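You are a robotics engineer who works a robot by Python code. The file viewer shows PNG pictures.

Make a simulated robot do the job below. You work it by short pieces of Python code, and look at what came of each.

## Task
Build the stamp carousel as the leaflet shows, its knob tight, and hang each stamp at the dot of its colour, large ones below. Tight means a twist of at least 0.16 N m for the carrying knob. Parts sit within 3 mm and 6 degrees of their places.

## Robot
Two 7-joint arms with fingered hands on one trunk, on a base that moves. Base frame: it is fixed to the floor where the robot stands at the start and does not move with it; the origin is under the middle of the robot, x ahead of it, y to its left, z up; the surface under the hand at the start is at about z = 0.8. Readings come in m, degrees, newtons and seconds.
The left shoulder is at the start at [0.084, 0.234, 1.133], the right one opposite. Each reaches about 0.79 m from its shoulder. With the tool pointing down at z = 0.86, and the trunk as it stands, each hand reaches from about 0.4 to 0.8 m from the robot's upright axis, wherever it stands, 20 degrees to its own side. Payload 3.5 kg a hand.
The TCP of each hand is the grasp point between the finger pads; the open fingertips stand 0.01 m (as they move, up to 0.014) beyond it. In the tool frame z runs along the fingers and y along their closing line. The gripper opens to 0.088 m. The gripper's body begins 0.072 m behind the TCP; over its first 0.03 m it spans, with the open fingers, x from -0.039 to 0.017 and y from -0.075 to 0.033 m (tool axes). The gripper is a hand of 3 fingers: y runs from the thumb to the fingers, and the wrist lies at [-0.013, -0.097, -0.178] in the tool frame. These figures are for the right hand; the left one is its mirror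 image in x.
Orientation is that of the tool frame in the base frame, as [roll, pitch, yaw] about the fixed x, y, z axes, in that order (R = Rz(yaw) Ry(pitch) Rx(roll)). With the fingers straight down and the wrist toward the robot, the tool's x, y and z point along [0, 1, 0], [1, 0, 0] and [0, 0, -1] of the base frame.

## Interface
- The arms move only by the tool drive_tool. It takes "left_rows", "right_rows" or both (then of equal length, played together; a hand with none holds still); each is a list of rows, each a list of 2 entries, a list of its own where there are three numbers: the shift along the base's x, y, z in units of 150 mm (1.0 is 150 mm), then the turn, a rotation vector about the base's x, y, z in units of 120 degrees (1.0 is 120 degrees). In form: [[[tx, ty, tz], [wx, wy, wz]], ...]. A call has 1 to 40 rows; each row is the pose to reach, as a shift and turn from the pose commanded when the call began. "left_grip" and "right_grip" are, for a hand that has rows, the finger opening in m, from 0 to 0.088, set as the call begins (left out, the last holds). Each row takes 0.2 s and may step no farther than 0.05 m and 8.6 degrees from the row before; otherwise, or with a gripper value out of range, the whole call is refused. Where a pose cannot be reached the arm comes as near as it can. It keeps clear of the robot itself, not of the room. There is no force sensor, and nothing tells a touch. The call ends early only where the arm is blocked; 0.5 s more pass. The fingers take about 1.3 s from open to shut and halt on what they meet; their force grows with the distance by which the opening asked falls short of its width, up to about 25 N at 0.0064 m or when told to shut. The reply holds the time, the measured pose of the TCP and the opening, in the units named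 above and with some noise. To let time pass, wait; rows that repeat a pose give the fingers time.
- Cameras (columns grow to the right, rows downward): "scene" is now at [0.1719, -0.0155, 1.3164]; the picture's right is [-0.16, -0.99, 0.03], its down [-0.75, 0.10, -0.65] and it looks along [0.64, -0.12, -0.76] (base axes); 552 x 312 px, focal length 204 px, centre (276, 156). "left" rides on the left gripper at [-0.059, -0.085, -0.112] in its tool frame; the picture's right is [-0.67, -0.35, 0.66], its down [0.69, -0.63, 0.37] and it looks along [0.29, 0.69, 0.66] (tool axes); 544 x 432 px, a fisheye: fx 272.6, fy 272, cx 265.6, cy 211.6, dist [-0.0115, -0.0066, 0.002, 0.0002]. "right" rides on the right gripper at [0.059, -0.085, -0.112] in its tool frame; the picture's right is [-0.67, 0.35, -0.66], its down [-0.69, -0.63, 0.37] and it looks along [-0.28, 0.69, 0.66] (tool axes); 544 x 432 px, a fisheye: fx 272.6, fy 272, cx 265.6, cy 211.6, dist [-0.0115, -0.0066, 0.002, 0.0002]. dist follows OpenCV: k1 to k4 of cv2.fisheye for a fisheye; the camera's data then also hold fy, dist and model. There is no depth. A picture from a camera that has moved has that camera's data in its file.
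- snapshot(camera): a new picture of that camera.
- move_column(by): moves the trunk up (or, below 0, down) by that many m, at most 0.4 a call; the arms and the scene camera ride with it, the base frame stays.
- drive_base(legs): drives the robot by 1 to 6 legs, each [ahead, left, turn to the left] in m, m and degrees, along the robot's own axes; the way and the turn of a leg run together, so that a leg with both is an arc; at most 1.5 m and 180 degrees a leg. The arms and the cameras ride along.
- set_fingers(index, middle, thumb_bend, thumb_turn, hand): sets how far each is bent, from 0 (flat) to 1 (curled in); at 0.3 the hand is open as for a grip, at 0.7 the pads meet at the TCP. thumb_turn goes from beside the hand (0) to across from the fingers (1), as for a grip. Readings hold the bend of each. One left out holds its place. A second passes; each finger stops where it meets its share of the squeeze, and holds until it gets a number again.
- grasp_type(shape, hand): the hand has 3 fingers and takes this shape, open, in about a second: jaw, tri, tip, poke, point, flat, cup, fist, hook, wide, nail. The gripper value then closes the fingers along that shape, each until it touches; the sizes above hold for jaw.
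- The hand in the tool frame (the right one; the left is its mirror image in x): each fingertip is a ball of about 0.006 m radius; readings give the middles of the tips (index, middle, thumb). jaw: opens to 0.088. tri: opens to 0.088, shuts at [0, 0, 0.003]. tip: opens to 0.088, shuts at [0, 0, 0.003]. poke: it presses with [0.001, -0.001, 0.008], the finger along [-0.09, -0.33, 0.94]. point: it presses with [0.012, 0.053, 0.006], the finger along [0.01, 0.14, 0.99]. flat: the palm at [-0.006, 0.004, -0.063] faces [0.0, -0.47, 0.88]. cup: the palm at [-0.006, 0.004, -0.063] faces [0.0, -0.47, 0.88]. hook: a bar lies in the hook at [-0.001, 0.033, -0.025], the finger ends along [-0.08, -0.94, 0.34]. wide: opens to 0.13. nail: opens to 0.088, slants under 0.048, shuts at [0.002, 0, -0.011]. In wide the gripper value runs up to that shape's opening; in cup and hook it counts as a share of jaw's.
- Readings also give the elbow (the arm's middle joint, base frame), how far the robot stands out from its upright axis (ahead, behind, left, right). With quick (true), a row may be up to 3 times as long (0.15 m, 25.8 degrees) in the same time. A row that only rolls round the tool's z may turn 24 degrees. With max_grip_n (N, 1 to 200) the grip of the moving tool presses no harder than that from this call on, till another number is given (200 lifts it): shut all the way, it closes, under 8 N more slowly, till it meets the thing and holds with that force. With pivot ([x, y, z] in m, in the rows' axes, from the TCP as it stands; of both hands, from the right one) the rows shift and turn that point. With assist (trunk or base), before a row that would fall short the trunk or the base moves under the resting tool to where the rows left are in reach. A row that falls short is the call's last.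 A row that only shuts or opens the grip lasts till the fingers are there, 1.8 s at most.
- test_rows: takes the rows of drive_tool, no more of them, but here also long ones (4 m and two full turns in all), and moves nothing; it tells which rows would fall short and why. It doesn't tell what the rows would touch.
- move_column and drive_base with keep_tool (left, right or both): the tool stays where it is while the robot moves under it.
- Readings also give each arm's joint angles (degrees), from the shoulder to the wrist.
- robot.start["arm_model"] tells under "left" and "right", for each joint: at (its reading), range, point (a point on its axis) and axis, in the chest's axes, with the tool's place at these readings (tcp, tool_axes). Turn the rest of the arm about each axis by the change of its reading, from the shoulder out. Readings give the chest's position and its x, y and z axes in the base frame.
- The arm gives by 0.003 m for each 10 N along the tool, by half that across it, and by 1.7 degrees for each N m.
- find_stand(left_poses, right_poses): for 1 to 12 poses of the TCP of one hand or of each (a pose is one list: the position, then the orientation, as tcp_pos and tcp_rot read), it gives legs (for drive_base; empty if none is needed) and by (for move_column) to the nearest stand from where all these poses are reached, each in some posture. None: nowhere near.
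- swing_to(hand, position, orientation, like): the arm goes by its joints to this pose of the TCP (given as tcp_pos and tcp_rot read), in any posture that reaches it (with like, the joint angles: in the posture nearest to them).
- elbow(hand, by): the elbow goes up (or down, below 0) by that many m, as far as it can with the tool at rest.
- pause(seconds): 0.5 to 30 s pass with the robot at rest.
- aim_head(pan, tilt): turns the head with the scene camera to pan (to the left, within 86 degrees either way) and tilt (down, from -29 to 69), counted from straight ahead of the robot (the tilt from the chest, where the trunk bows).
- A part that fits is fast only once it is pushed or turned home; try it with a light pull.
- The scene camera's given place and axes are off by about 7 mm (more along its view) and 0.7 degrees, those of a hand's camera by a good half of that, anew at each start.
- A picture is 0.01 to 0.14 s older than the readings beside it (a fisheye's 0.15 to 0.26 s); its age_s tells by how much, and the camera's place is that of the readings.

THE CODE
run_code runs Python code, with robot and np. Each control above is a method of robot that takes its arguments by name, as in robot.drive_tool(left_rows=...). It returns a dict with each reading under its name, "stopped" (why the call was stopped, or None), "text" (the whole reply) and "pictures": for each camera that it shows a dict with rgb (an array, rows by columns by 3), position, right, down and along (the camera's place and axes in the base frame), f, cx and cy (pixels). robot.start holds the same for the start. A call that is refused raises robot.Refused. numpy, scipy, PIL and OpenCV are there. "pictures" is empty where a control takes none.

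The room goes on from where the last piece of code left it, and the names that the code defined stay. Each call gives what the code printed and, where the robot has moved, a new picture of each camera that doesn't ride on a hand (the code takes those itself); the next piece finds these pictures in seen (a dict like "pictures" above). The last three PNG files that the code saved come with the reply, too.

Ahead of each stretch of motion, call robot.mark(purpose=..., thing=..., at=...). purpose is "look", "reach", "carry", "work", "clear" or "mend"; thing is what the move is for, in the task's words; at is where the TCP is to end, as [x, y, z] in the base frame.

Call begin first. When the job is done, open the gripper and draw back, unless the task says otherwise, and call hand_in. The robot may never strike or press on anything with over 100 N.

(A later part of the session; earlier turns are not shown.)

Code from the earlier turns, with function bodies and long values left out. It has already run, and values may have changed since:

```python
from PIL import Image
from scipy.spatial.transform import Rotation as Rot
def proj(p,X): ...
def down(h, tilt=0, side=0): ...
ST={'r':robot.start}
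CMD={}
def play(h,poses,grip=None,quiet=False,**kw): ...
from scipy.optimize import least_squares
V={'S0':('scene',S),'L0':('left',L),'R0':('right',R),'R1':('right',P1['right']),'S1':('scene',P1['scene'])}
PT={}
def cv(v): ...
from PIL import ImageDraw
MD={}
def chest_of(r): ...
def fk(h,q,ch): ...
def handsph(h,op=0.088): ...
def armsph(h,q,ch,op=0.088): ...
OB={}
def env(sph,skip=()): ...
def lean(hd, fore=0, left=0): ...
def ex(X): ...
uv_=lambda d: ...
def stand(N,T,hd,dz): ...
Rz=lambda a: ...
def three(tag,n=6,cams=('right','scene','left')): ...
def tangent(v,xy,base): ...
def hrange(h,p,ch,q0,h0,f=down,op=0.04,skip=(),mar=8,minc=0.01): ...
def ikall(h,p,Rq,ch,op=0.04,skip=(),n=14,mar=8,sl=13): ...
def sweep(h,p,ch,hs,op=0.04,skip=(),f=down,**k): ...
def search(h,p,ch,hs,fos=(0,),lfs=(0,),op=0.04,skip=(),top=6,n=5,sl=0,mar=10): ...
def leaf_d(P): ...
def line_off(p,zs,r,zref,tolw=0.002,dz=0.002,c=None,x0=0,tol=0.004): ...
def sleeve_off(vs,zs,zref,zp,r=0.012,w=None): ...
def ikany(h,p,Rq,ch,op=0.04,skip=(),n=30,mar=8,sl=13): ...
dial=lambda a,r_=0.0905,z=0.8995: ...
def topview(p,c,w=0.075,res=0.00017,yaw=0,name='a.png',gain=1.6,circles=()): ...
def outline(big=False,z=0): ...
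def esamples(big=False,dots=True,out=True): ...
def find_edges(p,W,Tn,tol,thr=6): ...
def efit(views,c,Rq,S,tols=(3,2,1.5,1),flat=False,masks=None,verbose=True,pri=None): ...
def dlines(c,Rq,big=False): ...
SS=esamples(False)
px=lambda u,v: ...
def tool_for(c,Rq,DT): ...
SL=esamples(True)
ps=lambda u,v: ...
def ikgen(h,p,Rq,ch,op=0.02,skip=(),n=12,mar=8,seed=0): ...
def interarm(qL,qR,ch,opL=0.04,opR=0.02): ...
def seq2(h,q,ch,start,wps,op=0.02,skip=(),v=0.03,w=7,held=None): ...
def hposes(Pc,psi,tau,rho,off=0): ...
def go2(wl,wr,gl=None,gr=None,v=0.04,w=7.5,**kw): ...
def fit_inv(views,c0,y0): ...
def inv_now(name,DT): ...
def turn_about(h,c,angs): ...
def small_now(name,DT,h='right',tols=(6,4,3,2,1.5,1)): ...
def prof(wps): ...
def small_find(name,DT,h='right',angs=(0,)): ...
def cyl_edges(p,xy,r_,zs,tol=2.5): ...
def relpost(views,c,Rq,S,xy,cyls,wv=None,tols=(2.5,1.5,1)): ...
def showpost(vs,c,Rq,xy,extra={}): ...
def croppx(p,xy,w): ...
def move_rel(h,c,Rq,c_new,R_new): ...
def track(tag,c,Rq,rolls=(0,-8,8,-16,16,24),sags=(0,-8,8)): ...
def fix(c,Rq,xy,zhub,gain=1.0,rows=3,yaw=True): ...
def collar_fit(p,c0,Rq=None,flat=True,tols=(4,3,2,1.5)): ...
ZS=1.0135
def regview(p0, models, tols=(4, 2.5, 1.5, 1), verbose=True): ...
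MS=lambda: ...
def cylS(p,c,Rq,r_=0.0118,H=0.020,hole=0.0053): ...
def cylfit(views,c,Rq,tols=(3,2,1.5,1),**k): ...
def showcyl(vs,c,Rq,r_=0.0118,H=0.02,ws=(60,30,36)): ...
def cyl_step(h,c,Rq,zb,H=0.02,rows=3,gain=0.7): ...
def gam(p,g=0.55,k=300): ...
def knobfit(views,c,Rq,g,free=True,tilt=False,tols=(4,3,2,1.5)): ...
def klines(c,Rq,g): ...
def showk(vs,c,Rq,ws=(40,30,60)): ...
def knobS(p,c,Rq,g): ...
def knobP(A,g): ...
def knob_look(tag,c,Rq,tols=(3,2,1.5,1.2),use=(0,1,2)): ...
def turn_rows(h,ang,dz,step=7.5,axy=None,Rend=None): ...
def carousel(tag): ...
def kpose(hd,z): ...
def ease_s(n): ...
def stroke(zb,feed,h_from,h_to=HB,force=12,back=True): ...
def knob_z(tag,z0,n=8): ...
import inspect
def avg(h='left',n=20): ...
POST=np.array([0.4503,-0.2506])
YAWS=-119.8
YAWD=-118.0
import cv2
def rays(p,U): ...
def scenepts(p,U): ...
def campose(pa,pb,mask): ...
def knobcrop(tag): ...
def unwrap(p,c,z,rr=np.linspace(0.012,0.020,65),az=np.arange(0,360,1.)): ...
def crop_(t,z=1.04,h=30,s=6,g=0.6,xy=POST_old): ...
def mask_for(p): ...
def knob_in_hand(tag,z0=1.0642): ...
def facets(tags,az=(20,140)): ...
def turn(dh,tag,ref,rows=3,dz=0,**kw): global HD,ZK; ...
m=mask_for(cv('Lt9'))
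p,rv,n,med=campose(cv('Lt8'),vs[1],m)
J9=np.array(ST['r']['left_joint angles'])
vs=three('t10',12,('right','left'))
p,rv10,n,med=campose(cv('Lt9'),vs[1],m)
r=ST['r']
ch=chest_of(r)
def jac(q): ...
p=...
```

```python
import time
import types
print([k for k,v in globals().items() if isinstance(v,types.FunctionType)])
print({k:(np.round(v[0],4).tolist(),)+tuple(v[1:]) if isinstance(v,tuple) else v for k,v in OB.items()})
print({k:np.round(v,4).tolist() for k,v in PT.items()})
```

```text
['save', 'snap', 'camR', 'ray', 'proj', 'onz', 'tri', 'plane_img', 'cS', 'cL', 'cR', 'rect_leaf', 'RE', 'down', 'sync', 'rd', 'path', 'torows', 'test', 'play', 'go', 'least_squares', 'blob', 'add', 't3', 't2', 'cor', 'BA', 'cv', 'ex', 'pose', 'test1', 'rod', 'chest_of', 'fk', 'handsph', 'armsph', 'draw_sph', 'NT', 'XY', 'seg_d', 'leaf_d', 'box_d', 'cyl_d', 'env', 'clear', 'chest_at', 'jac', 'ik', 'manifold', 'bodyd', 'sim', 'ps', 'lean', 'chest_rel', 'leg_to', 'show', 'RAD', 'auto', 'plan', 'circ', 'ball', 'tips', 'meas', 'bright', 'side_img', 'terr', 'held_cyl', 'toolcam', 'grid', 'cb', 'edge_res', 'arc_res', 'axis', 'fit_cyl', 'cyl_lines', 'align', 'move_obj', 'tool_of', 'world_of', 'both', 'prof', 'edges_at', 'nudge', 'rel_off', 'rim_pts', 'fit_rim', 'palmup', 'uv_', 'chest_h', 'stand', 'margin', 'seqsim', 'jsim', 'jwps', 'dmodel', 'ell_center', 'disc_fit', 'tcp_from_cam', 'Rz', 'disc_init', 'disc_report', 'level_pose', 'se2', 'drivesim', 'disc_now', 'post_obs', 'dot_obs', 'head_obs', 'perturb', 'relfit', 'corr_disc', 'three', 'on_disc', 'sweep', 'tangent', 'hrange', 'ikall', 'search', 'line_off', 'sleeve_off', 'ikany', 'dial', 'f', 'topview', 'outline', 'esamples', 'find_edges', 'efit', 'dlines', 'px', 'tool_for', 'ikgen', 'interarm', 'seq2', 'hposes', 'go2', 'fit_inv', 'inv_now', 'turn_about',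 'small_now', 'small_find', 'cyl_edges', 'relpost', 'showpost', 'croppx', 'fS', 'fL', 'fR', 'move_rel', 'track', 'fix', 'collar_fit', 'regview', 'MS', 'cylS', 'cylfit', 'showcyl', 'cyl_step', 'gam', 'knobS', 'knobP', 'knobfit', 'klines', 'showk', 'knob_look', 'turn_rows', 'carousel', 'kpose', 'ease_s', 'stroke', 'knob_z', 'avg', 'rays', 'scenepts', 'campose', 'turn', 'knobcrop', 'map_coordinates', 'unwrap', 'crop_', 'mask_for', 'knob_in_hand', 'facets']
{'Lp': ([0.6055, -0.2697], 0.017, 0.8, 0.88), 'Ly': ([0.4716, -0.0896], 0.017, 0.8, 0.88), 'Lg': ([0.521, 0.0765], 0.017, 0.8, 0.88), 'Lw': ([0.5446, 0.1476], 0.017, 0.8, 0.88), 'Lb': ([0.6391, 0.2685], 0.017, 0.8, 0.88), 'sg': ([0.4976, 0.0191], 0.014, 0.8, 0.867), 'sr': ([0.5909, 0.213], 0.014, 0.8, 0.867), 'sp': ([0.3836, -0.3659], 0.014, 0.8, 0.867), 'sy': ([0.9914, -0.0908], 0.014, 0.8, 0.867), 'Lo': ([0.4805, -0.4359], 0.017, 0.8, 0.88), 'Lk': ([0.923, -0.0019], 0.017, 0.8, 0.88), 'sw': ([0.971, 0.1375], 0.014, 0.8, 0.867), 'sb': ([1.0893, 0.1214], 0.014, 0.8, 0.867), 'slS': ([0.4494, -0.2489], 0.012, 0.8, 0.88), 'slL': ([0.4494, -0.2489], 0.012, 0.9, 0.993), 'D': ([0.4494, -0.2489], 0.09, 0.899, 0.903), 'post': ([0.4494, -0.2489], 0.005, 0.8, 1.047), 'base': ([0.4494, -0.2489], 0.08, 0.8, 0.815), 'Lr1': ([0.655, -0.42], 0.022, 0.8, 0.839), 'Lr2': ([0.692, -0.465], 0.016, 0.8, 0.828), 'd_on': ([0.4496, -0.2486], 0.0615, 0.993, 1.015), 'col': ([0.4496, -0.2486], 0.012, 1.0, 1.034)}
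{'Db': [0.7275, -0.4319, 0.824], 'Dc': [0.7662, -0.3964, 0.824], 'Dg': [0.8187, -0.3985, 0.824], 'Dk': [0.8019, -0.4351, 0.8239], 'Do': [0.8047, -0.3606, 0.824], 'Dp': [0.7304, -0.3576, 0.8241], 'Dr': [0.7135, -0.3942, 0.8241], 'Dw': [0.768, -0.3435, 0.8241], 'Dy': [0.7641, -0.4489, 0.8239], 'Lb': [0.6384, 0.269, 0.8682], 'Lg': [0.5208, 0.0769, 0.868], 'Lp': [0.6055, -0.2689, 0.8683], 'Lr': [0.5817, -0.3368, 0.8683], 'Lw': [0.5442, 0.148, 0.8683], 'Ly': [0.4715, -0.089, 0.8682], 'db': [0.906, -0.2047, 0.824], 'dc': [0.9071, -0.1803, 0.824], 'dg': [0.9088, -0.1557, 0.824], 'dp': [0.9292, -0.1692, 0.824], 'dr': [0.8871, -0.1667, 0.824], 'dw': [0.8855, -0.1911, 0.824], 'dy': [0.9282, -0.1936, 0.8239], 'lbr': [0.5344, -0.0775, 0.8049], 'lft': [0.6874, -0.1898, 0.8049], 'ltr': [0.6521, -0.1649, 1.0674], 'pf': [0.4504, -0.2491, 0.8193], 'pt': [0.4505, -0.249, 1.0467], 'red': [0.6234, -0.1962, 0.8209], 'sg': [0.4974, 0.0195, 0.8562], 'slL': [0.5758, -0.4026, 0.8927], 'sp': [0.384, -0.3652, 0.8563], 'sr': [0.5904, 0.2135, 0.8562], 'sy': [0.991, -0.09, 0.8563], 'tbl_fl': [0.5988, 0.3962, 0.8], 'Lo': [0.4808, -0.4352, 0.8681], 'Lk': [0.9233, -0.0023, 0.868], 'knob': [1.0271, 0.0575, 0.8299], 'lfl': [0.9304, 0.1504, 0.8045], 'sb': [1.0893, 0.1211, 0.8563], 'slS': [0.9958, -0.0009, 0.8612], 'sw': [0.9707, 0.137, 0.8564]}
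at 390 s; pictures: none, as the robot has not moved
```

```python
print(MD['left']['rng'], MD['right']['rng'])
# closest earlier views of the stamps
L=[]
for k in V:
    p=cv(k)
    for n in ('Lp','Ly','Lg','Lw','Lo','Lk','sg','sp','sy','sw','sb','Lr'):
        X=np.array(PT[n]); d=X-p['position']; u=proj(p,X)
        if d@p['along']>0.4*np.linalg.norm(d) and 30<u[0]<p['rgb'].shape[1]-30 and 30<u[1]<p['rgb'].shape[0]-30: L.append((round(np.linalg.norm(d),3),round(np.degrees(np.arcsin(-d[2]/np.linalg.norm(d)))),k,n))
L.sort(); print(L[:40]); print([l for l in L if l[1]<35][:30])
```

```text
[[ -66.  170.]
 [ -23.  147.]
 [-147.  147.]
 [   2.  144.]
 [-164.  164.]
 [-164.  164.]
 [-172.  172.]] [[ -66.  170.]
 [ -23.  147.]
 [-147.  147.]
 [   2.  144.]
 [-164.  164.]
 [-164.  164.]
 [-172.  172.]]
[(np.float64(0.085), 29, 'L5', 'sy'), (np.float64(0.115), 49, 'L4', 'sy'), (np.float64(0.137), 46, 'Rrc0', 'Lp'), (np.float64(0.137), 49, 'R27', 'sp'), (np.float64(0.141), 32, 'L4', 'Lk'), (np.float64(0.176), 34, 'Rrc0', 'Ly'), (np.float64(0.187), 63, 'Rd1', 'sp'), (np.float64(0.189), 24, 'Rk1', 'sp'), (np.float64(0.191), 17, 'L11', 'sp'), (np.float64(0.191), 24, 'Rk0', 'sp'), (np.float64(0.193), 75, 'R30', 'Lo'), (np.float64(0.195), 19, 'L10', 'sp'), (np.float64(0.197), 35, 'Rk2', 'sp'), (np.float64(0.198), 25, 'Lkn2', 'sw'), (np.float64(0.201), 24, 'Lkn2', 'sb'), (np.float64(0.207), 29, 'Lkn1', 'sw'), (np.float64(0.211), 29, 'Lkn1', 'sb'), (np.float64(0.214), 32, 'Lkn3', 'sw'), (np.float64(0.216), 51, 'R36', 'sp'), (np.float64(0.216), 51, 'Rd0', 'sp'), (np.float64(0.218), 31, 'Lkn3', 'sb'), (np.float64(0.223), 57, 'R30', 'Lr'), (np.float64(0.226), 43, 'Rd2', 'Lr'), (np.float64(0.231), 18, 'Ld2', 'sy'), (np.float64(0.234), 18, 'Ld1', 'sy'), (np.float64(0.234), 77, 'Rn9', 'sp'),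 (np.float64(0.239), 77, 'Rn8', 'sp'), (np.float64(0.24), 22, 'Ld3', 'sy'), (np.float64(0.244), 66, 'L3', 'sy'), (np.float64(0.245), 41, 'Lkn0', 'sw'), (np.float64(0.247), 69, 'R26', 'sp'), (np.float64(0.249), 49, 'R28', 'sp'), (np.float64(0.25), 38, 'Rd1', 'Lo'), (np.float64(0.25), 40, 'Lkn0', 'sb'), (np.float64(0.251), 57, 'L3', 'Lk'), (np.float64(0.256), 37, 'Rd2', 'Lp'), (np.float64(0.259), 46, 'R30', 'Lp'), (np.float64(0.263), 32, 'Ld0', 'sy'), (np.float64(0.266), 9, 'L5', 'sw'), (np.float64(0.27), 70, 'R25', 'sp')]
[(np.float64(0.085), 29, 'L5', 'sy'), (np.float64(0.141), 32, 'L4', 'Lk'), (np.float64(0.176), 34, 'Rrc0', 'Ly'), (np.float64(0.189), 24, 'Rk1', 'sp'), (np.float64(0.191), 17, 'L11', 'sp'), (np.float64(0.191), 24, 'Rk0', 'sp'), (np.float64(0.195), 19, 'L10', 'sp'), (np.float64(0.198), 25, 'Lkn2', 'sw'), (np.float64(0.201), 24, 'Lkn2', 'sb'), (np.float64(0.207), 29, 'Lkn1', 'sw'), (np.float64(0.211), 29, 'Lkn1', 'sb'), (np.float64(0.214), 32, 'Lkn3', 'sw'), (np.float64(0.218), 31, 'Lkn3', 'sb'), (np.float64(0.231), 18, 'Ld2', 'sy'), (np.float64(0.234), 18, 'Ld1', 'sy'), (np.float64(0.24), 22, 'Ld3', 'sy'), (np.float64(0.263), 32, 'Ld0', 'sy'), (np.float64(0.266), 9, 'L5', 'sw'), (np.float64(0.277), 18, 'L4', 'sw'), (np.float64(0.279), 12, 'Ld2', 'Lk'), (np.float64(0.281), 12, 'Ld1', 'Lk'), (np.float64(0.286), 16, 'Ld3', 'Lk'), (np.float64(0.292), 9, 'L11', 'Lo'), (np.float64(0.294), 9, 'L11', 'Lp'), (np.float64(0.294), 10, 'L10', 'Lo'), (np.float64(0.296), 10, 'L10', 'Lp'), (np.float64(0.296), 18, 'R27', 'Lr'), (np.float64(0.296), 20, 'Rk2', 'Lo'), (np.float64(0.297), 8, 'L5', 'sb'), (np.float64(0.298), 9, 'L11', 'Lr')]
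at 390 s; pictures: none, as the robot has not moved
```

```python
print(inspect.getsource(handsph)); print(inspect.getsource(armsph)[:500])
def sideview(p,c,w=0.03,z0=0.795,z1=0.89,res=0.0002,g=0.8):
    d=np.array([*c[:2],0])-[*p['position'][:2],0]; d/=np.linalg.norm(d); e=np.array([d[1],-d[0],0])
    xs=np.arange(-w,w,res); zs=np.arange(z1,z0,-res); X=np.array([*c[:2],0])+xs[None,:,None]*e+zs[:,None,None]*np.array([0,0,1.])
    U=proj(p,X).astype(np.float32); im=cv2.remap(p['rgb'],U[...,0],U[...,1],cv2.INTER_CUBIC); im=(255*(im/255.)**g).astype(np.uint8).copy()
    for z in np.arange(np.ceil(z0*100)/100,z1,0.01):
        y=int((z1-z)/res); cv2.line(im,(0,y),(12,y),(255,255,0)); cv2.putText(im,'%.2f'%z,(14,y+4),0,0.35,(255,255,0))
    for x in np.arange(-0.02,0.0201,0.01): cv2.line(im,(int((x+w)/res),0),(int((x+w)/res),10),(255,255,0))
    return im
L=[('L5','sy'),('L4','Lk'),('Rrc0','Ly'),('L11','sp'),('Rrc0','Lp'),('L11','Lo'),('L11','Lp'),('L5','sw'),('Rk1','sp'),('Ld2','Lk')]
ims=[sideview(cv(k),PT[n]) for k,n in L]
Image.fromarray(np.vstack([np.hstack(ims[:5]),np.hstack(ims[5:])])).save('a.png')
```

```text
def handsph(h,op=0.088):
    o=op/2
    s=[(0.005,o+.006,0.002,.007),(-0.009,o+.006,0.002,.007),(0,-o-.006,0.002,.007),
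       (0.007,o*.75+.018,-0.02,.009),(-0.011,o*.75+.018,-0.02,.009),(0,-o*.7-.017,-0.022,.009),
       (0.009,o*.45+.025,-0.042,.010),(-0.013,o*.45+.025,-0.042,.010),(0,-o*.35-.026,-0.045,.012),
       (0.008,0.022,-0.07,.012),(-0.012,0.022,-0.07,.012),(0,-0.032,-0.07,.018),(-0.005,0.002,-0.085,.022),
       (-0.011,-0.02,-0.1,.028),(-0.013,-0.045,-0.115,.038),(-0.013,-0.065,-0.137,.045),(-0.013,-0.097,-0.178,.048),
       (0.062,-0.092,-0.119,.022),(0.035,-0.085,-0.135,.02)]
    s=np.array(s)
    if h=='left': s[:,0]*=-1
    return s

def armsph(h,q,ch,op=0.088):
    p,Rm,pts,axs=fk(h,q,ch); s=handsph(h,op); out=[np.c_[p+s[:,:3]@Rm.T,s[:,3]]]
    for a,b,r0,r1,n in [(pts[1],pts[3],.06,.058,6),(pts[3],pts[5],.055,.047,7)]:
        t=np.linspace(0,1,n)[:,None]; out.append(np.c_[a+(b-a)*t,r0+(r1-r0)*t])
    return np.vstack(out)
at 390 s; pictures: a.png
```

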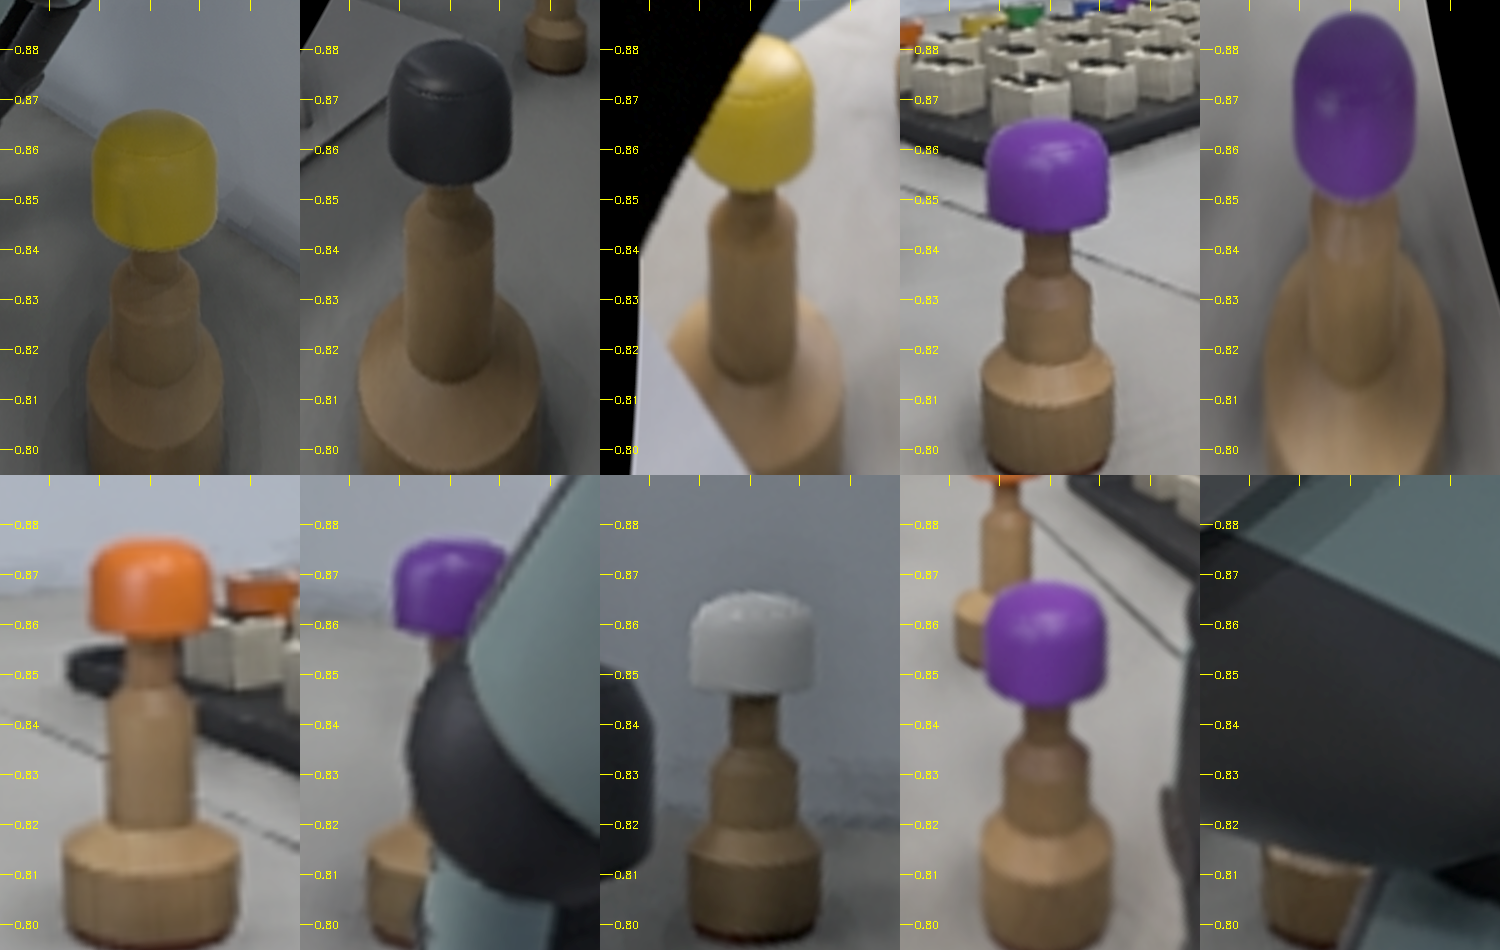

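```python
POST=np.array([0.4502,-0.2505]); ZD=0.9035; ZU=1.0160
for k in ('slS','slL','D','post','base','d_on','col'): OB.pop(k)
OB.update(base=(POST,0.08,0.8,0.818),slS=(POST,0.013,0.8,0.9),D=(POST,0.0905,ZD-0.004,ZD),slL=(POST,0.013,0.9,1.04),d_on=(POST,0.0615,ZU-0.004,ZU),knob=(POST,0.0157,1.035,1.067))
RL,RS=0.0738,0.0455
def outl(az,hd,lam):   # heading hd, top leaning lam toward azimuth az
    return Rot.from_rotvec(np.radians(lam)*np.cross([0,0,1],uv_(az)))*down(hd)
def handclear(h,p,Rq,op,skip=()):
    s=handsph(h,op); sp=np.c_[p+Rq.apply(s[:,:3]),s[:,3]]; e=env(sp,skip); return min((round(float(v.min())*1000),n,int(v.argmin())) for n,v in e.items())
others=[k for k in OB if k[0] in 'Ls' and k not in('slS','slL')]+['leaf','D']
az=180
for rel in (-120,-90,-60,-30,0,30,60,90,120):
    print(rel,[(lam,handclear('left',np.array([*POST,ZD+0.014])+RL*uv_(az),outl(az,az+180+rel,lam),0.033,others)) for lam in (5,10,15,20,25)])
print('upper')
for rel in (-120,-90,-60,-30,0,30,60,90,120):
    print(rel,[(lam,handclear('left',np.array([*POST,ZU+0.014])+RS*uv_(az),outl(az,az+180+rel,lam),0.033,others+['d_on'])) for lam in (0,5,10,15,20)])
```

```text
-120 [(5, (-24, 'd_on', 13)), (10, (-16, 'd_on', 14)), (15, (-11, 'd_on', 14)), (20, (-4, 'd_on', 14)), (25, (3, 'd_on', 14))]
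-90 [(5, (-15, 'd_on', 13)), (10, (-7, 'd_on', 13)), (15, (2, 'd_on', 13)), (20, (10, 'd_on', 13)), (25, (18, 'd_on', 13))]
-60 [(5, (-5, 'd_on', 12)), (10, (2, 'd_on', 12)), (15, (9, 'd_on', 12)), (20, (15, 'd_on', 10)), (25, (20, 'd_on', 10))]
-30 [(5, (-4, 'd_on', 12)), (10, (3, 'd_on', 12)), (15, (9, 'd_on', 10)), (20, (12, 'd_on', 10)), (25, (16, 'd_on', 10))]
0 [(5, (-2, 'd_on', 12)), (10, (5, 'd_on', 12)), (15, (11, 'd_on', 9)), (20, (15, 'd_on', 9)), (25, (19, 'd_on', 9))]
30 [(5, (1, 'd_on', 12)), (10, (8, 'd_on', 12)), (15, (10, 'd_on', 9)), (20, (13, 'd_on', 9)), (25, (18, 'd_on', 9))]
60 [(5, (3, 'd_on', 12)), (10, (10, 'd_on', 12)), (15, (15, 'd_on', 9)), (20, (19, 'd_on', 9)), (25, (24, 'd_on', 9))]
90 [(5, (5, 'd_on', 12)), (10, (12, 'd_on', 12)), (15, (19, 'd_on', 12)), (20, (27, 'd_on', 12)), (25, (34, 'd_on', 12))]
120 [(5, (-8, 'd_on', 14)), (10, (-1, 'd_on', 14)), (15, (7, 'd_on', 14)), (20, (14, 'd_on', 14)), (25, (22, 'd_on', 11))]
upper
-120 [(0, (14, 'knob', 8)), (5, (17, 'knob', 5)), (10, (17, 'knob', 2)), (15, (17, 'knob', 2)), (20, (17, 'knob', 2))]
-90 [(0, (21, 'knob', 7)), (5, (21, 'knob', 1)), (10, (21, 'knob', 1)), (15, (20, 'knob', 1)), (20, (20, 'knob', 1))]
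-60 [(0, (3, 'knob', 7)), (5, (6, 'knob', 4)), (10, (8, 'knob', 4)), (15, (8, 'knob', 1)), (20, (8, 'knob', 1))]
-30 [(0, (-10, 'knob', 4)), (5, (-8, 'knob', 4)), (10, (-6, 'knob', 4)), (15, (-4, 'knob', 4)), (20, (-2, 'knob', 4))]
0 [(0, (-8, 'knob', 3)), (5, (-6, 'knob', 3)), (10, (-4, 'knob', 3)), (15, (-2, 'knob', 3)), (20, (0, 'knob', 3))]
30 [(0, (-7, 'knob', 3)), (5, (-5, 'knob', 3)), (10, (-3, 'knob', 3)), (15, (-1, 'knob', 3)), (20, (1, 'knob', 3))]
60 [(0, (7, 'knob', 6)), (5, (10, 'knob', 3)), (10, (11, 'knob', 3)), (15, (12, 'knob', 0)), (20, (12, 'knob', 0))]
90 [(0, (23, 'knob', 6)), (5, (24, 'knob', 0)), (10, (24, 'knob', 0)), (15, (24, 'knob', 0)), (20, (24, 'knob', 0))]
120 [(0, (14, 'knob', 8)), (5, (17, 'knob', 5)), (10, (17, 'knob', 2)), (15, (17, 'knob', 2)), (20, (17, 'knob', 2))]
at 390 s; pictures: none, as the robot has not moved
```

```python
YAWD=-118.3; YAWS=-119.9
LOW=dict(zip('rbykgowp',range(0,360,45))); UP=dict(zip('grwbyp',range(0,360,60)))
wrap=lambda a:(a+180)%360-180
def lam_for(h,s):   # s=+1: heading az+90
    camout=(s==1)==(h=='left'); return 22 if camout else 14
chA=chest_of(ST['r']); t0=time.time()
stamps=[k for k in OB if k[0] in 'Ls' and k not in('slS','slL')]
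def best(h,p,Rq,ch,skip,n=4,op=0.036):
    res=ikall(h,p,Rq,ch,op,skip,n=n,sl=9,mar=6)
    return (int(res[0][0]*1000),res[0][2],np.round(res[0][1]).astype(int).tolist()) if res else None
for c_,a_ in LOW.items():
    az=wrap(YAWD+a_); p=np.array([*POST,ZD+0.014])+RL*uv_(az)
    for h in ('left','right'):
        for s in (1,-1):
            print(c_,round(az),h,s,'hd',round(wrap(az+90*s)),best(h,p,outl(az,az+90*s,lam_for(h,s)),chA,['d_on','D']))
print(time.time()-t0)
```

```text
Traceback (most recent call last):
  File "code211", line 15, in <module>
    print(c_,round(az),h,s,'hd',round(wrap(az+90*s)),best(h,p,outl(az,az+90*s,lam_for(h,s)),chA,['d_on','D']))
                                                     ~~~~^^^^^^^^^^^^^^^^^^^^^^^^^^^^^^^^^^^^^^^^^^^^^^^^^^^^
  File "code211", line 9, in best
    res=ikall(h,p,Rq,ch,op,skip,n=n,sl=9,mar=6)
  File "code72", line 6, in ikall
    q,ok=ik(h,np.array(p),Rq,ch,s_,mar=mar,it=80)
         ~~^^^^^^^^^^^^^^^^^^^^^^^^^^^^^^^^^^^^^^
  File "code13", line 43, in ik
    J=jac(pp,pts,axs);J[3:]*=0.25
TypeError: jac() takes 1 positional argument but 3 were given
at 390 s; pictures: none, as the robot has not moved
```

```python
def jac(pp,pts,axs): return np.vstack([np.cross(axs,pp-pts).T,axs.T])
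t0=time.time()
for c_,a_ in LOW.items():
    az=wrap(YAWD+a_); p=np.array([*POST,ZD+0.014])+RL*uv_(az)
    for h in ('left','right'):
        for s in (1,-1):
            print(c_,round(az),h,s,'hd',round(wrap(az+90*s)),best(h,p,outl(az,az+90*s,lam_for(h,s)),chA,['d_on','D']))
print(time.time()-t0)
```

```text
r -118 left 1 hd -28 (60, 'knob', [104, 22, -125, 80, 129, -99, 156])
r -118 left -1 hd 152 (52, 'knob', [75, 41, -82, 61, 158, -99, -57])
r -118 right 1 hd -28 (60, 'slL', [100, 9, -116, 64, 154, -21, -15])
r -118 right -1 hd 152 None
b -73 left 1 hd 17 (33, 'knob', [83, 32, -95, 60, 148, -139, -164])
b -73 left -1 hd -163 (60, 'leaf', [76, 62, -95, 82, 156, -56, -48])
b -73 right 1 hd 17 None
b -73 right -1 hd -163 None
y -28 left 1 hd 62 None
y -28 left -1 hd -118 (14, 'leaf', [82, 80, -111, 111, 86, -12, 29])
y -28 right 1 hd 62 None
y -28 right -1 hd -118 None
k 17 left 1 hd 107 (33, 'leaf', [66, 70, -83, 92, 157, -93, -120])
k 17 left -1 hd -73 (43, 'leaf', [101, 73, -141, 135, 21, -60, 164])
k 17 right 1 hd 107 None
k 17 right -1 hd -73 None
g 62 left 1 hd 152 (-14, 'leaf', [67, 85, -95, 121, 137, -37, -102])
g 62 left -1 hd -28 (4, 'Lw', [3, 16, -26, 138, 39, -153, 146])
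g 62 right 1 hd 152 None
g 62 right -1 hd -28 (53, 'body', [118, -13, -113, 84, 66, -54, 98])
o 107 left 1 hd -163 None
o 107 left -1 hd 17 (60, 'slL', [124, 11, -141, 118, 125, -62, -133])
o 107 right 1 hd -163 None
o 107 right -1 hd 17 (60, 'knob', [85, 15, -94, 100, 59, -41, 19])
w 152 left 1 hd -118 (60, 'knob', [94, 43, -118, 134, 52, -93, 125])
w 152 left -1 hd 62 (60, 'slL', [105, 23, -123, 90, 155, -94, -110])
w 152 right 1 hd -118 (41, 'body', [47, -6, -64, 94, 55, -145, 165])
w 152 right -1 hd 62 (60, 'knob', [80, 19, -86, 80, 135, -59, -85])
p -163 left 1 hd -73 (60, 'knob', [120, 14, -137, 108, 95, -70, 148])
p -163 left -1 hd 107 (13, 'knob', [77, 30, -82, 65, 157, -124, -66])
p -163 right 1 hd -73 (60, 'slL', [86, 20, -95, 97, 56, -65, 123])
p -163 right -1 hd 107 None
3.5238959789276123
at 390 s; pictures: none, as the robot has not moved
```

```python
def pickmap(h,n,ch,lams,hs=range(-180,180,30),minc=12):
    X=np.array([*OB[n][0],0.870 if n[0]=='L' else 0.858]); out={}
    for lf in lams:
        ok=[]
        for hd in hs:
            res=ikall(h,X,lean(hd,0,lf),ch,0.045,[n],n=3,sl=0,mar=6)
            if res and res[0][0]*1000>=minc: ok.append((hd,int(res[0][0]*1000)))
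        out[lf]=ok
    return out
t0=time.time()
for nm,ch in (('A .11',stand(0.169,0.2445,-90.1,0.11)),('A .24',stand(0.169,0.2445,-90.1,0.24))):
    print(nm)
    for n in ('Lk','sy','sw','sb','Lp','Ly','sg','Lg','Lw','sr','Lb'):
        print(' ',n,pickmap('left',n,ch,(14,0,-22),minc=3))
print(time.time()-t0)
```

```text
A .11
  Lk {14: [(120, 44), (150, 20)], 0: [(30, 9), (150, 16)], -22: [(0, 12), (30, 50), (60, 44), (90, 6)]}
  sy {14: [(0, 19), (30, 29)], 0: [(-30, 14), (0, 15), (30, 23)], -22: [(-60, 21), (-30, 15), (0, 8), (30, 8)]}
  sw {14: [(120, 37), (150, 10)], 0: [(60, 11), (90, 32)], -22: [(30, 18), (60, 33), (90, 21)]}
  sb {14: [], 0: [], -22: [(0, 9), (30, 4)]}
  Lp {14: [(-180, 22), (-150, 29), (-120, 6), (120, 17), (150, 15)], 0: [(-180, 21), (-150, 13), (120, 27), (150, 19)], -22: [(-90, 18), (30, 39)]}
  Ly {14: [(-180, 13), (-150, 23)], 0: [(150, 29)], -22: []}
  sg {14: [(-180, 33), (120, 20), (150, 35)], 0: [(120, 16), (150, 34)], -22: []}
  Lg {14: [], 0: [], -22: []}
  Lw {14: [], 0: [], -22: []}
  sr {14: [], 0: [], -22: []}
  Lb {14: [(150, 37)], 0: [(120, 11)], -22: []}
A .24
  Lk {14: [], 0: [(30, 10), (60, 46)], -22: [(0, 14), (30, 45)]}
  sy {14: [(0, 19), (30, 29)], 0: [(0, 15)], -22: [(-60, 21), (-30, 16)]}
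  sw {14: [], 0: [(60, 11), (90, 24)], -22: [(30, 13)]}
  sb {14: [], 0: [], -22: []}
  Lp {14: [(-150, 8)], 0: [(-180, 13)], -22: [(-90, 19)]}
  Ly {14: [(-180, 16), (-60, 16)], 0: [(-150, 32), (150, 29)], -22: []}
  sg {14: [(120, 20), (150, 35)], 0: [], -22: []}
  Lg {14: [(120, 29), (150, 43)], 0: [], -22: []}
  Lw {14: [(120, 29), (150, 45)], 0: [], -22: [(-90, 12)]}
  sr {14: [(120, 37), (150, 39)], 0: [], -22: [(-60, 24), (30, 14), (120, 22)]}
  Lb {14: [(120, 25)], 0: [(60, 7)], -22: [(30, 20)]}
56.70062279701233
at 390 s; pictures: none, as the robot has not moved
```

```python
t0=time.time()
for st_ in ((0.15,0.0,-25,0.11),(0.15,0.08,-40,0.11),(0.16,0.15,-55,0.11),(0.15,0.0,-25,0.2)):
    ch=stand(*st_); print(st_)
    for c_,a_ in LOW.items():
        az=wrap(YAWD+a_); p=np.array([*POST,ZD+0.014])+RL*uv_(az); o=[]
        for h in ('left','right'):
            for s in (1,-1):
                b_=best(h,p,outl(az,az+90*s,lam_for(h,s)),ch,['d_on','D'])
                if b_ and b_[0]>5: o.append((h[0],s,round(wrap(az+90*s)),b_[0],b_[2]))
        print('  ',c_,round(az),o)
print(time.time()-t0)
```

```text
(0.15, 0.0, -25, 0.11)
   r -118 [('l', 1, -28, 60, [109, -9, -109, 83, 101, -99, 140]), ('r', 1, -28, 60, [68, 58, -95, 137, 43, -87, 145]), ('r', -1, 152, 60, [37, 27, -29, 95, 154, -158, -57])]
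   b -73 [('l', 1, 17, 36, [98, -16, -106, 44, 129, -122, 155]), ('l', -1, -163, 35, [84, -5, -81, 26, 158, -109, -57]), ('r', 1, 17, 60, [84, 60, -106, 115, 53, -24, 70])]
   y -28 [('l', -1, -118, 28, [45, -12, -2, 70, 86, -133, -7]), ('r', 1, 62, 60, [72, 43, -80, 85, 131, -59, -26]), ('r', -1, -118, 29, [86, 8, -93, 52, 152, -145, -156])]
   k 17 [('l', -1, -73, 43, [72, 46, -85, 106, 72, -40, 51]), ('r', 1, 107, 60, [81, 19, -87, 58, 156, -93, -55]), ('r', -1, -73, 15, [102, 0, -112, 68, 132, -114, 163])]
   g 62 [('l', -1, -28, 60, [71, 44, -93, 128, 48, -88, 141]), ('r', 1, 152, 10, [82, 5, -83, 54, 156, -125, -63]), ('r', -1, -28, 60, [108, 2, -112, 97, 101, -100, 150])]
   o 107 [('l', 1, -163, 60, [48, 42, -61, 116, 106, -72, -57]), ('r', 1, -163, 54, [104, 1, -111, 78, 158, -105, -100]), ('r', -1, 17, 13, [137, -10, -132, 124, 53, -62, 160])]
   w 152 [('l', 1, -118, 33, [129, 1, -141, 128, -4, -57, 142]), ('l', -1, 62, 35, [85, 0, -93, 96, 140, -151, -90]), ('r', 1, -118, 48, [95, 9, -104, 108, 131, -123, -100]), ('r', -1, 62, 22, [99, 37, -127, 138, 13, -57, 90])]
   p -163 [('l', 1, -73, 10, [81, 11, -96, 116, 60, -108, 108]), ('l', -1, 107, 40, [97, -12, -101, 59, 158, -125, -93]), ('r', -1, 107, 60, [27, 46, -40, 124, 107, -86, -54])]
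(0.15, 0.08, -40, 0.11)
   r -118 [('l', 1, -28, 60, [109, -9, -113, 73, 112, -99, 141]), ('r', 1, -28, 60, [61, 58, -82, 127, 45, -68, 112]), ('r', -1, 152, 60, [51, 26, -42, 78, 157, -156, -75])]
   b -73 [('l', 1, 17, 25, [94, -17, -106, 29, 135, -128, 158]), ('l', -1, -163, 59, [81, 7, -80, 38, 153, -97, -51]), ('r', 1, 17, 60, [76, 52, -91, 100, 100, -31, 14])]
   y -28 [('l', -1, -118, 25, [40, -13, 5, 79, 78, -133, -2]), ('r', 1, 62, 60, [51, 7, -21, 65, 108, -123, -14])]
   k 17 [('l', -1, -73, 43, [69, 51, -84, 113, 56, -47, 78]), ('r', 1, 107, 24, [81, 4, -80, 37, 156, -115, -58]), ('r', -1, -73, 15, [96, -1, -103, 68, 118, -121, 158])]
   g 62 [('l', -1, -28, 60, [75, 41, -97, 129, 56, -102, 164]), ('r', -1, -28, 60, [101, 6, -107, 101, 88, -104, 141])]
   o 107 [('l', 1, -163, 60, [36, 38, -49, 121, 92, -79, -40]), ('r', 1, -163, 60, [113, -5, -119, 80, 158, -97, -116]), ('r', -1, 17, 24, [137, -9, -137, 126, 34, -61, 160])]
   w 152 [('l', 1, -118, 30, [132, -3, -139, 127, 11, -59, 150]), ('l', -1, 62, 60, [120, -10, -119, 86, 148, -91, -128]), ('r', -1, 62, 60, [21, 33, -42, 131, 72, -87, -17])]
   p -163 [('l', 1, -73, 37, [82, 9, -94, 108, 69, -115, 119]), ('l', -1, 107, 22, [89, -12, -91, 47, 158, -138, -81]), ('r', 1, -73, 19, [26, 25, -56, 132, 57, -153, 164]), ('r', -1, 107, 60, [45, 50, -55, 111, 122, -82, -74])]
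(0.16, 0.15, -55, 0.11)
   r -118 [('l', 1, -28, 60, [107, -6, -116, 66, 121, -100, 143]), ('r', 1, -28, 60, [91, 49, -112, 114, 37, -37, 114]), ('r', -1, 152, 60, [70, 19, -63, 55, 158, -146, -104])]
   b -73 [('l', 1, 17, 22, [94, -15, -126, 20, 158, -127, 158]), ('l', -1, -163, 47, [58, 0, -15, 50, 104, -128, -23]), ('r', 1, 17, 60, [73, 38, -80, 81, 121, -50, -11])]
   y -28 [('l', 1, 62, 19, [83, -3, -81, 17, 157, -158, -147]), ('l', -1, -118, 15, [94, 42, -116, 89, 156, -21, -38]), ('r', 1, 62, 60, [76, 8, -66, 36, 142, -100, -45])]
   k 17 [('l', 1, 107, 8, [72, 30, -74, 65, 157, -127, -112]), ('l', -1, -73, 43, [25, 31, -32, 118, 57, -90, 65]), ('r', -1, -73, 15, [89, -5, -92, 66, 102, -127, 147])]
   g 62 [('l', -1, -28, 58, [40, 35, -64, 130, 58, -135, 159]), ('r', 1, 152, 13, [83, -14, -77, 34, 154, -151, -73]), ('r', -1, -28, 60, [58, 6, -75, 102, 59, -131, 106])]
   o 107 [('l', 1, -163, 60, [26, 34, -41, 125, 81, -85, -27]), ('r', 1, -163, 60, [122, -12, -125, 79, 158, -89, -134]), ('r', -1, 17, 43, [133, -5, -140, 124, 16, -57, 153])]
   w 152 [('l', 1, -118, 41, [135, -7, -141, 125, 23, -59, 159]), ('l', -1, 62, 60, [116, -7, -122, 79, 157, -94, -125]), ('r', -1, 62, 60, [92, 47, -114, 122, 51, -13, -1])]
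   p -163 [('l', 1, -73, 60, [54, 6, -70, 102, 60, -139, 111]), ('l', -1, 107, 12, [84, -8, -82, 40, 157, -142, -73]), ('r', 1, -73, 60, [53, 38, -74, 128, 58, -120, 156]), ('r', -1, 107, 60, [44, 30, -40, 94, 131, -117, -72])]
(0.15, 0.0, -25, 0.2)
   r -118 [('l', 1, -28, 60, [65, -11, -93, 64, 66, -114, 125]), ('r', 1, -28, 60, [49, 49, -92, 118, 28, -75, 135]), ('r', -1, 152, 60, [36, 25, -41, 74, 129, -130, -96])]
   b -73 [('r', 1, 17, 60, [59, 49, -93, 96, 63, -23, 45]), ('r', -1, -163, 60, [64, 7, -75, 29, 141, -137, -143])]
   y -28 [('l', -1, -118, 28, [47, -8, -9, 39, 77, -101, -38]), ('r', 1, 62, 60, [61, 28, -83, 60, 137, -59, -44])]
   k 17 [('l', -1, -73, 43, [70, 34, -104, 87, 69, -18, 44]), ('r', -1, -73, 15, [76, -12, -105, 38, 110, -115, 151])]
   g 62 [('l', -1, -28, 60, [58, 37, -97, 110, 32, -73, 135]), ('r', -1, -28, 60, [80, -1, -110, 80, 83, -105, 142])]
   o 107 [('l', 1, -163, 60, [41, 36, -68, 97, 105, -64, -77]), ('r', 1, -163, 60, [86, -11, -121, 54, 155, -103, -112]), ('r', -1, 17, 23, [109, -14, -140, 108, 49, -67, 153])]
   w 152 [('l', 1, -118, 39, [98, 6, -139, 111, -6, -49, 119]), ('l', -1, 62, 48, [61, -5, -94, 79, 115, -150, -106]), ('r', 1, -118, 60, [106, -15, -134, 90, 129, -72, -133]), ('r', -1, 62, 27, [89, 22, -138, 119, -4, -54, 108])]
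   p -163 [('l', 1, -73, 16, [69, 6, -106, 99, 44, -90, 102]), ('r', -1, 107, 60, [13, 29, -33, 105, 99, -96, -70])]
13.230843544006348
at 390 s; pictures: none, as the robot has not moved
```

```python
ch=chest_of(ST['r'])
def rng_(h,X,Rq,ch,skip,op=0.045,minc=0.008,sl=0):
    res=ikall(h,X,Rq,ch,op,skip,n=8,sl=sl,mar=5)
    if not res: return None
    good=[r_ for r_ in res if r_[0]>minc]; ez=[fk(h,r_[1],ch)[2][3][2] for r_ in good]
    return int(res[0][0]*1000),res[0][2],np.round(res[0][1]).astype(int).tolist(),'%d/%d'%(len(good),len(res)),(np.round([min(ez),max(ez)],2).tolist() if ez else '')
X=np.array([*OB['Lk'][0],0.870])
for lf,fo in ((14,0),(-22,0),(0,15),(10,10),(-13,13)):
    print('lf',lf,'fore',fo)
    for hd in range(-45,181,15):
        b_=rng_('left',X,lean(hd,fo,lf),ch,['Lk'])
        if b_ and b_[0]>-5: print('  ',hd,b_)
print('slot')
az=YAWD+135; p=np.array([*POST,ZD+0.014])+RL*uv_(az)
for rel in range(-90,91,30):
    print('  ',rel,round(wrap(az+180+rel)),rng_('left',p,outl(az,az+180+rel,22 if rel==-90 else 17),ch,['D','d_on'],sl=9))
```

```text
lf 14 fore 0
   60 (10, 'leaf', [21, 105, -75, 102, 89, -75, -163], '7/15', [1.26, 1.28])
   75 (24, 'leaf', [10, 102, -59, 95, 103, -85, -157], '7/15', [1.22, 1.26])
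   90 (41, 'leaf', [23, 99, -71, 87, 116, -90, -151], '8/15', [1.2, 1.25])
   105 (51, 'leaf', [32, 97, -80, 78, 129, -94, -146], '10/15', [1.17, 1.25])
   120 (44, 'back', [58, 93, -117, 69, 148, -90, -147], '27/33', [1.17, 1.26])
   135 (40, 'back', [46, 91, -103, 59, 159, -99, -139], '12/15', [1.16, 1.23])
   150 (20, 'back', [19, 86, -59, 49, 159, -117, -119], '6/10', [1.15, 1.19])
   165 (6, 'back', [10, 80, -35, 39, 159, -129, -103], '0/7', '')
   180 (0, 'back', [8, 75, -21, 32, 159, -135, -90], '0/6', '')
lf -22 fore 0
   0 (12, 'leaf', [81, 103, -142, 101, 73, -64, 136], '15/19', [1.27, 1.3])
   15 (33, 'leaf', [76, 100, -135, 94, 90, -70, 138], '17/18', [1.22, 1.29])
   30 (49, 'leaf', [75, 97, -135, 87, 107, -73, 139], '17/18', [1.19, 1.28])
   45 (59, 'table', [56, 96, -112, 79, 120, -84, 144], '17/18', [1.17, 1.27])
   60 (44, 'back', [70, 90, -135, 69, 141, -83, 143], '16/16', [1.17, 1.26])
   75 (21, 'back', [53, 90, -113, 59, 151, -96, 152], '11/11', [1.2, 1.24])
   90 (6, 'back', [36, 89, -91, 50, 159, -109, 164], '0/4', '')
   105 (0, 'back', [9, 79, -29, 40, 150, -137, -167], '0/5', '')
   120 (1, 'back', [9, 77, -28, 32, 159, -140, -157], '0/5', '')
lf 0 fore 15
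   60 (14, 'leaf', [8, 92, -48, 87, 106, -113, -166], '2/9', [1.2, 1.21])
   75 (42, 'leaf', [41, 92, -91, 77, 123, -105, -167], '8/13', [1.18, 1.23])
   90 (31, 'back', [24, 86, -63, 64, 133, -123, -156], '10/13', [1.16, 1.22])
   105 (13, 'back', [48, 83, -106, 50, 157, -115, -163], '9/12', [1.15, 1.2])
   120 (4, 'back', [26, 75, -56, 32, 157, -145, -138], '0/4', '')
lf 10 fore 10
   45 (0, 'leaf', [66, 101, -126, 103, 81, -78, -164], '0/15', '')
   60 (13, 'leaf', [24, 99, -74, 96, 98, -93, -161], '4/16', [1.24, 1.25])
   75 (36, 'leaf', [38, 97, -88, 87, 113, -96, -157], '8/15', [1.2, 1.25])
   90 (49, 'leaf', [47, 93, -99, 76, 128, -99, -155], '10/15', [1.18, 1.24])
   105 (33, 'back', [53, 89, -109, 65, 145, -102, -153], '11/15', [1.16, 1.23])
   120 (22, 'back', [18, 82, -48, 51, 146, -133, -129], '9/12', [1.15, 1.2])
   135 (7, 'back', [23, 78, -55, 36, 159, -138, -123], '0/5', '')
lf -13 fore 13
   30 (17, 'leaf', [75, 96, -136, 97, 89, -80, 166], '8/18', [1.26, 1.28])
   45 (39, 'leaf', [77, 91, -139, 87, 108, -81, 165], '3/3', [1.27, 1.27])
   60 (54, 'table', [76, 87, -142, 77, 127, -83, 163], '3/4', [1.25, 1.26])
   75 (37, 'back', [66, 86, -130, 66, 142, -94, 167], '2/6', [1.24, 1.24])
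   90 (14, 'back', [17, 81, -46, 52, 138, -136, -165], '2/5', [1.16, 1.16])
   105 (0, 'back', [27, 78, -64, 37, 155, -137, -163], '0/7', '')
slot
   -90 107 (41, 'leaf', [70, 70, -90, 92, 159, -90, -124], '5/13', [1.17, 1.22])
   -60 137 (18, 'leaf', [57, 73, -74, 93, 159, -84, -101], '3/15', [1.17, 1.2])
   -30 167 (3, 'leaf', [47, 79, -68, 99, 159, -64, -91], '0/15', '')
   0 -163 (-22, 'leaf', [40, 85, -66, 108, 156, -37, -80], '0/22', '')
   30 -133 (-40, 'leaf', [-2, 50, -3, 118, 96, -64, -7], '0/24', '')
   60 -103 (3, 'leaf', [54, 91, -89, 130, 9, -29, 111], '0/23', '')
   90 -73 (36, 'leaf', [61, 85, -93, 136, 31, -62, 138], '16/22', [0.99, 1.31])
at 390 s; pictures: none, as the robot has not moved
```

```python
GS=np.array([0.0178,0.0130,0.0145,0.0205,0.0088,0.031,0.036,0.0047,0.048,0.0123,0.060,0.0632,0.0105,0.065,0.006])
def sprof(big,g=None):
    g=GS if g is None else g; e=0.012 if big else 0; rf=g[0] if big else g[1]
    # z counted from the underside of the head
    P=[(0,0),(rf,0),(rf,g[2]),(g[4],g[3]),(g[4],g[5]+e),(g[7],g[6]+e),(g[7],g[8]+e),(g[9],g[8]+e),(g[9],g[10]+e),(g[12],g[11]+e),(g[14],g[13]+e),(0,g[13]+e)]
    return np.array(P)-[0,g[8]+e]
def inside(P,Q,eps=0.0003):
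    r=np.hypot(Q[...,0],Q[...,1]); z=Q[...,2]; zz=P[1:-1,1]+np.arange(len(P)-2)*1e-7
    return (z>P[0,1]+eps)&(z<P[-1,1]-eps)&(r<np.minimum(np.interp(z-eps,zz,P[1:-1,0]),np.interp(z+eps,zz,P[1:-1,0]))-eps)
def lsamp(p,c,Rq,P,occ=None):
    o=Rq.inv().apply(p['position']-c); A=[]; a0=np.arctan2(o[1],o[0]); ro=np.hypot(*o[:2])
    nr=[]; 
    for i in range(len(P)-1):
        d=P[i+1]-P[i]; nr.append(np.array([d[1],-d[0]])/np.linalg.norm(d))
    face=lambda i,r,z,a: nr[i][0]*(ro*np.cos(a-a0)-r)+nr[i][1]*(o[2]-z)
    for i in range(len(P)-1):
        if abs(nr[i][0])<0.2: continue
        n=max(1,int(np.linalg.norm(P[i+1]-P[i])/0.0015))
        for t in (np.arange(n)+.5)/n:
            r,z=P[i]+(P[i+1]-P[i])*t; cs=(r-nr[i][1]*(o[2]-z)/nr[i][0])/ro
            if abs(cs)<1: A+=[(i,t,a0+s*np.arccos(cs),0) for s in (1,-1)]
    for i in range(1,len(P)-1):
        if nr[i-1][0]*nr[i][1]-nr[i-1][1]*nr[i][0]<=0: continue
        r,z=P[i]; n=int(2*np.pi*r/0.0015)
        for a in np.arange(n)*2*np.pi/n:
            if face(i-1,r,z,a)*face(i,r,z,a)<0: A.append((i,0,a,1))
    A=np.array(A); X,_=lpts(A,P); d=o-X; d/=np.linalg.norm(d,axis=1)[:,None]
    vis=~inside(P,X[:,None]+d[:,None]*np.arange(0.001,0.07,0.001)[None,:,None]).any(1)
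    if occ is not None:
        W=c+Rq.apply(X); D=p['position']-W; Ln=np.linalg.norm(D,axis=1); D/=Ln[:,None]; v=occ[None,:,:3]-W[:,None]; t=np.clip((v*D[:,None]).sum(2),0,Ln[:,None]-0.03)
        vis&=(np.linalg.norm(v-t[...,None]*D[:,None],axis=2)>occ[None,:,3]).all(1)
    return A[vis]
def lpts(A,P):
    i=A[:,0].astype(int); rz=P[i]+(P[i+1]-P[i])*A[:,1:2]; ca,sa=np.cos(A[:,2]),np.sin(A[:,2]); d=P[i+1]-P[i]; d/=np.linalg.norm(d,axis=1)[:,None]
    X=np.c_[rz[:,0]*ca,rz[:,0]*sa,rz[:,1]]; T_=np.where(A[:,3:4]>0,np.c_[-sa,ca,0*ca],np.c_[d[:,0]*ca,d[:,0]*sa,d[:,1]]); return X,T_
def sedges(p,c,Rq,P,tol,occ=None,thr=5):
    A=lsamp(p,c,Rq,P,occ)
    if not len(A): return None
    X,T_=lpts(A,P); E=find_edges(p,c+Rq.apply(X),Rq.apply(T_),tol,thr=thr)
    if not E: return None
    return A[[e[0] for e in E]],np.array([e[1] for e in E]),np.array([e[2] for e in E])
Lv=[('L5','sy'),('L4','Lk'),('Rrc0','Ly'),('L11','sp'),('Rrc0','Lp'),('L11','Lo'),('L5','sw'),('Rk1','sp'),('L4','sy'),('R27','sp'),('Rk0','sp')]
cs=[np.array([*OB[n][0],0.860 if n[0]=='L' else 0.848]) for k,n in Lv]; g=GS.copy(); I0=Rz(0)
for tol in (4,3,2,1.5,1.2):
    D=[(cv(k),n[0]=='L',sedges(cv(k),c,I0,sprof(n[0]=='L',g),tol)) for (k,n),c in zip(Lv,cs)]
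    def fr(x):
        o=[((proj(p,cs[j]+x[15+3*j:18+3*j]+lpts(e[0],sprof(b_,g+x[:15]))[0])-e[1])*e[2]).sum(1)/0.4 for j,(p,b_,e) in enumerate(D)]
        o+=[(g+x[:15]-GS)/0.001]+[(cs[j]+x[15+3*j:18+3*j]-[*OB[n][0],0.860 if n[0]=='L' else 0.848])/0.001 for j,(k,n) in enumerate(Lv)]
        return np.concatenate(o)
    s=least_squares(fr,np.zeros(15+3*len(Lv)),loss='cauchy',x_scale=0.001); g=g+s.x[:15]; cs=[c+s.x[15+3*j:18+3*j] for j,c in enumerate(cs)]
print(np.round(g*1000,1),np.median(np.abs(s.fun))*.4); print([np.round((c-[*OB[n][0],0.860 if n[0]=='L' else 0.848])*1000,1).tolist() for c,(k,n) in zip(cs,Lv)])
def sdraw(p,c,Rq,big,g=None,h=45,s=5,occ=None,gm=0.7,lines=()):
    P=sprof(big,g); A=lsamp(p,c,Rq,P,occ); U=proj(p,c+Rq.apply(lpts(A,P)[0])); u=proj(p,c+Rq.apply([0,0,-0.012])).astype(int)
    im=Image.fromarray((255*(p['rgb']/255.)**gm).astype(np.uint8)).crop((u[0]-h,u[1]-h,u[0]+h,u[1]+h)).resize((2*h*s,2*h*s),Image.BICUBIC); d=ImageDraw.Draw(im)
    for x,y in (U-u+h+.5)*s: d.ellipse([x-1,y-1,x+1,y+1],fill=(0,255,255))
    for W in lines:
        for x,y in (proj(p,W)-u+h+.5)*s: d.ellipse([x-1,y-1,x+1,y+1],fill=(255,0,255))
    return np.array(im)
Image.fromarray(np.hstack([sdraw(D[j][0],cs[j],I0,D[j][1],g,h=75,s=3) for j in (1,3,4)])).save('a.png')
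```

```text
[17.9 13.3 14.9 20.2  8.9 30.7 35.5  4.8 47.2 12.3 57.9 61.7 10.5 63.4  7.5] 0.1830739500708447
[[0.8, 0.6, 0.6], [0.2, 0.3, 1.7], [0.8, -0.5, 2.6], [1.1, 0.1, 0.2], [1.5, -0.8, 2.8], [1.2, -0.8, -0.3], [-0.2, -4.0, 1.4], [2.1, 0.1, 1.2], [-0.6, 0.8, 3.2], [-1.1, -0.9, -1.3], [1.4, -0.4, 1.4]]
at 390 s; pictures: a.png
```

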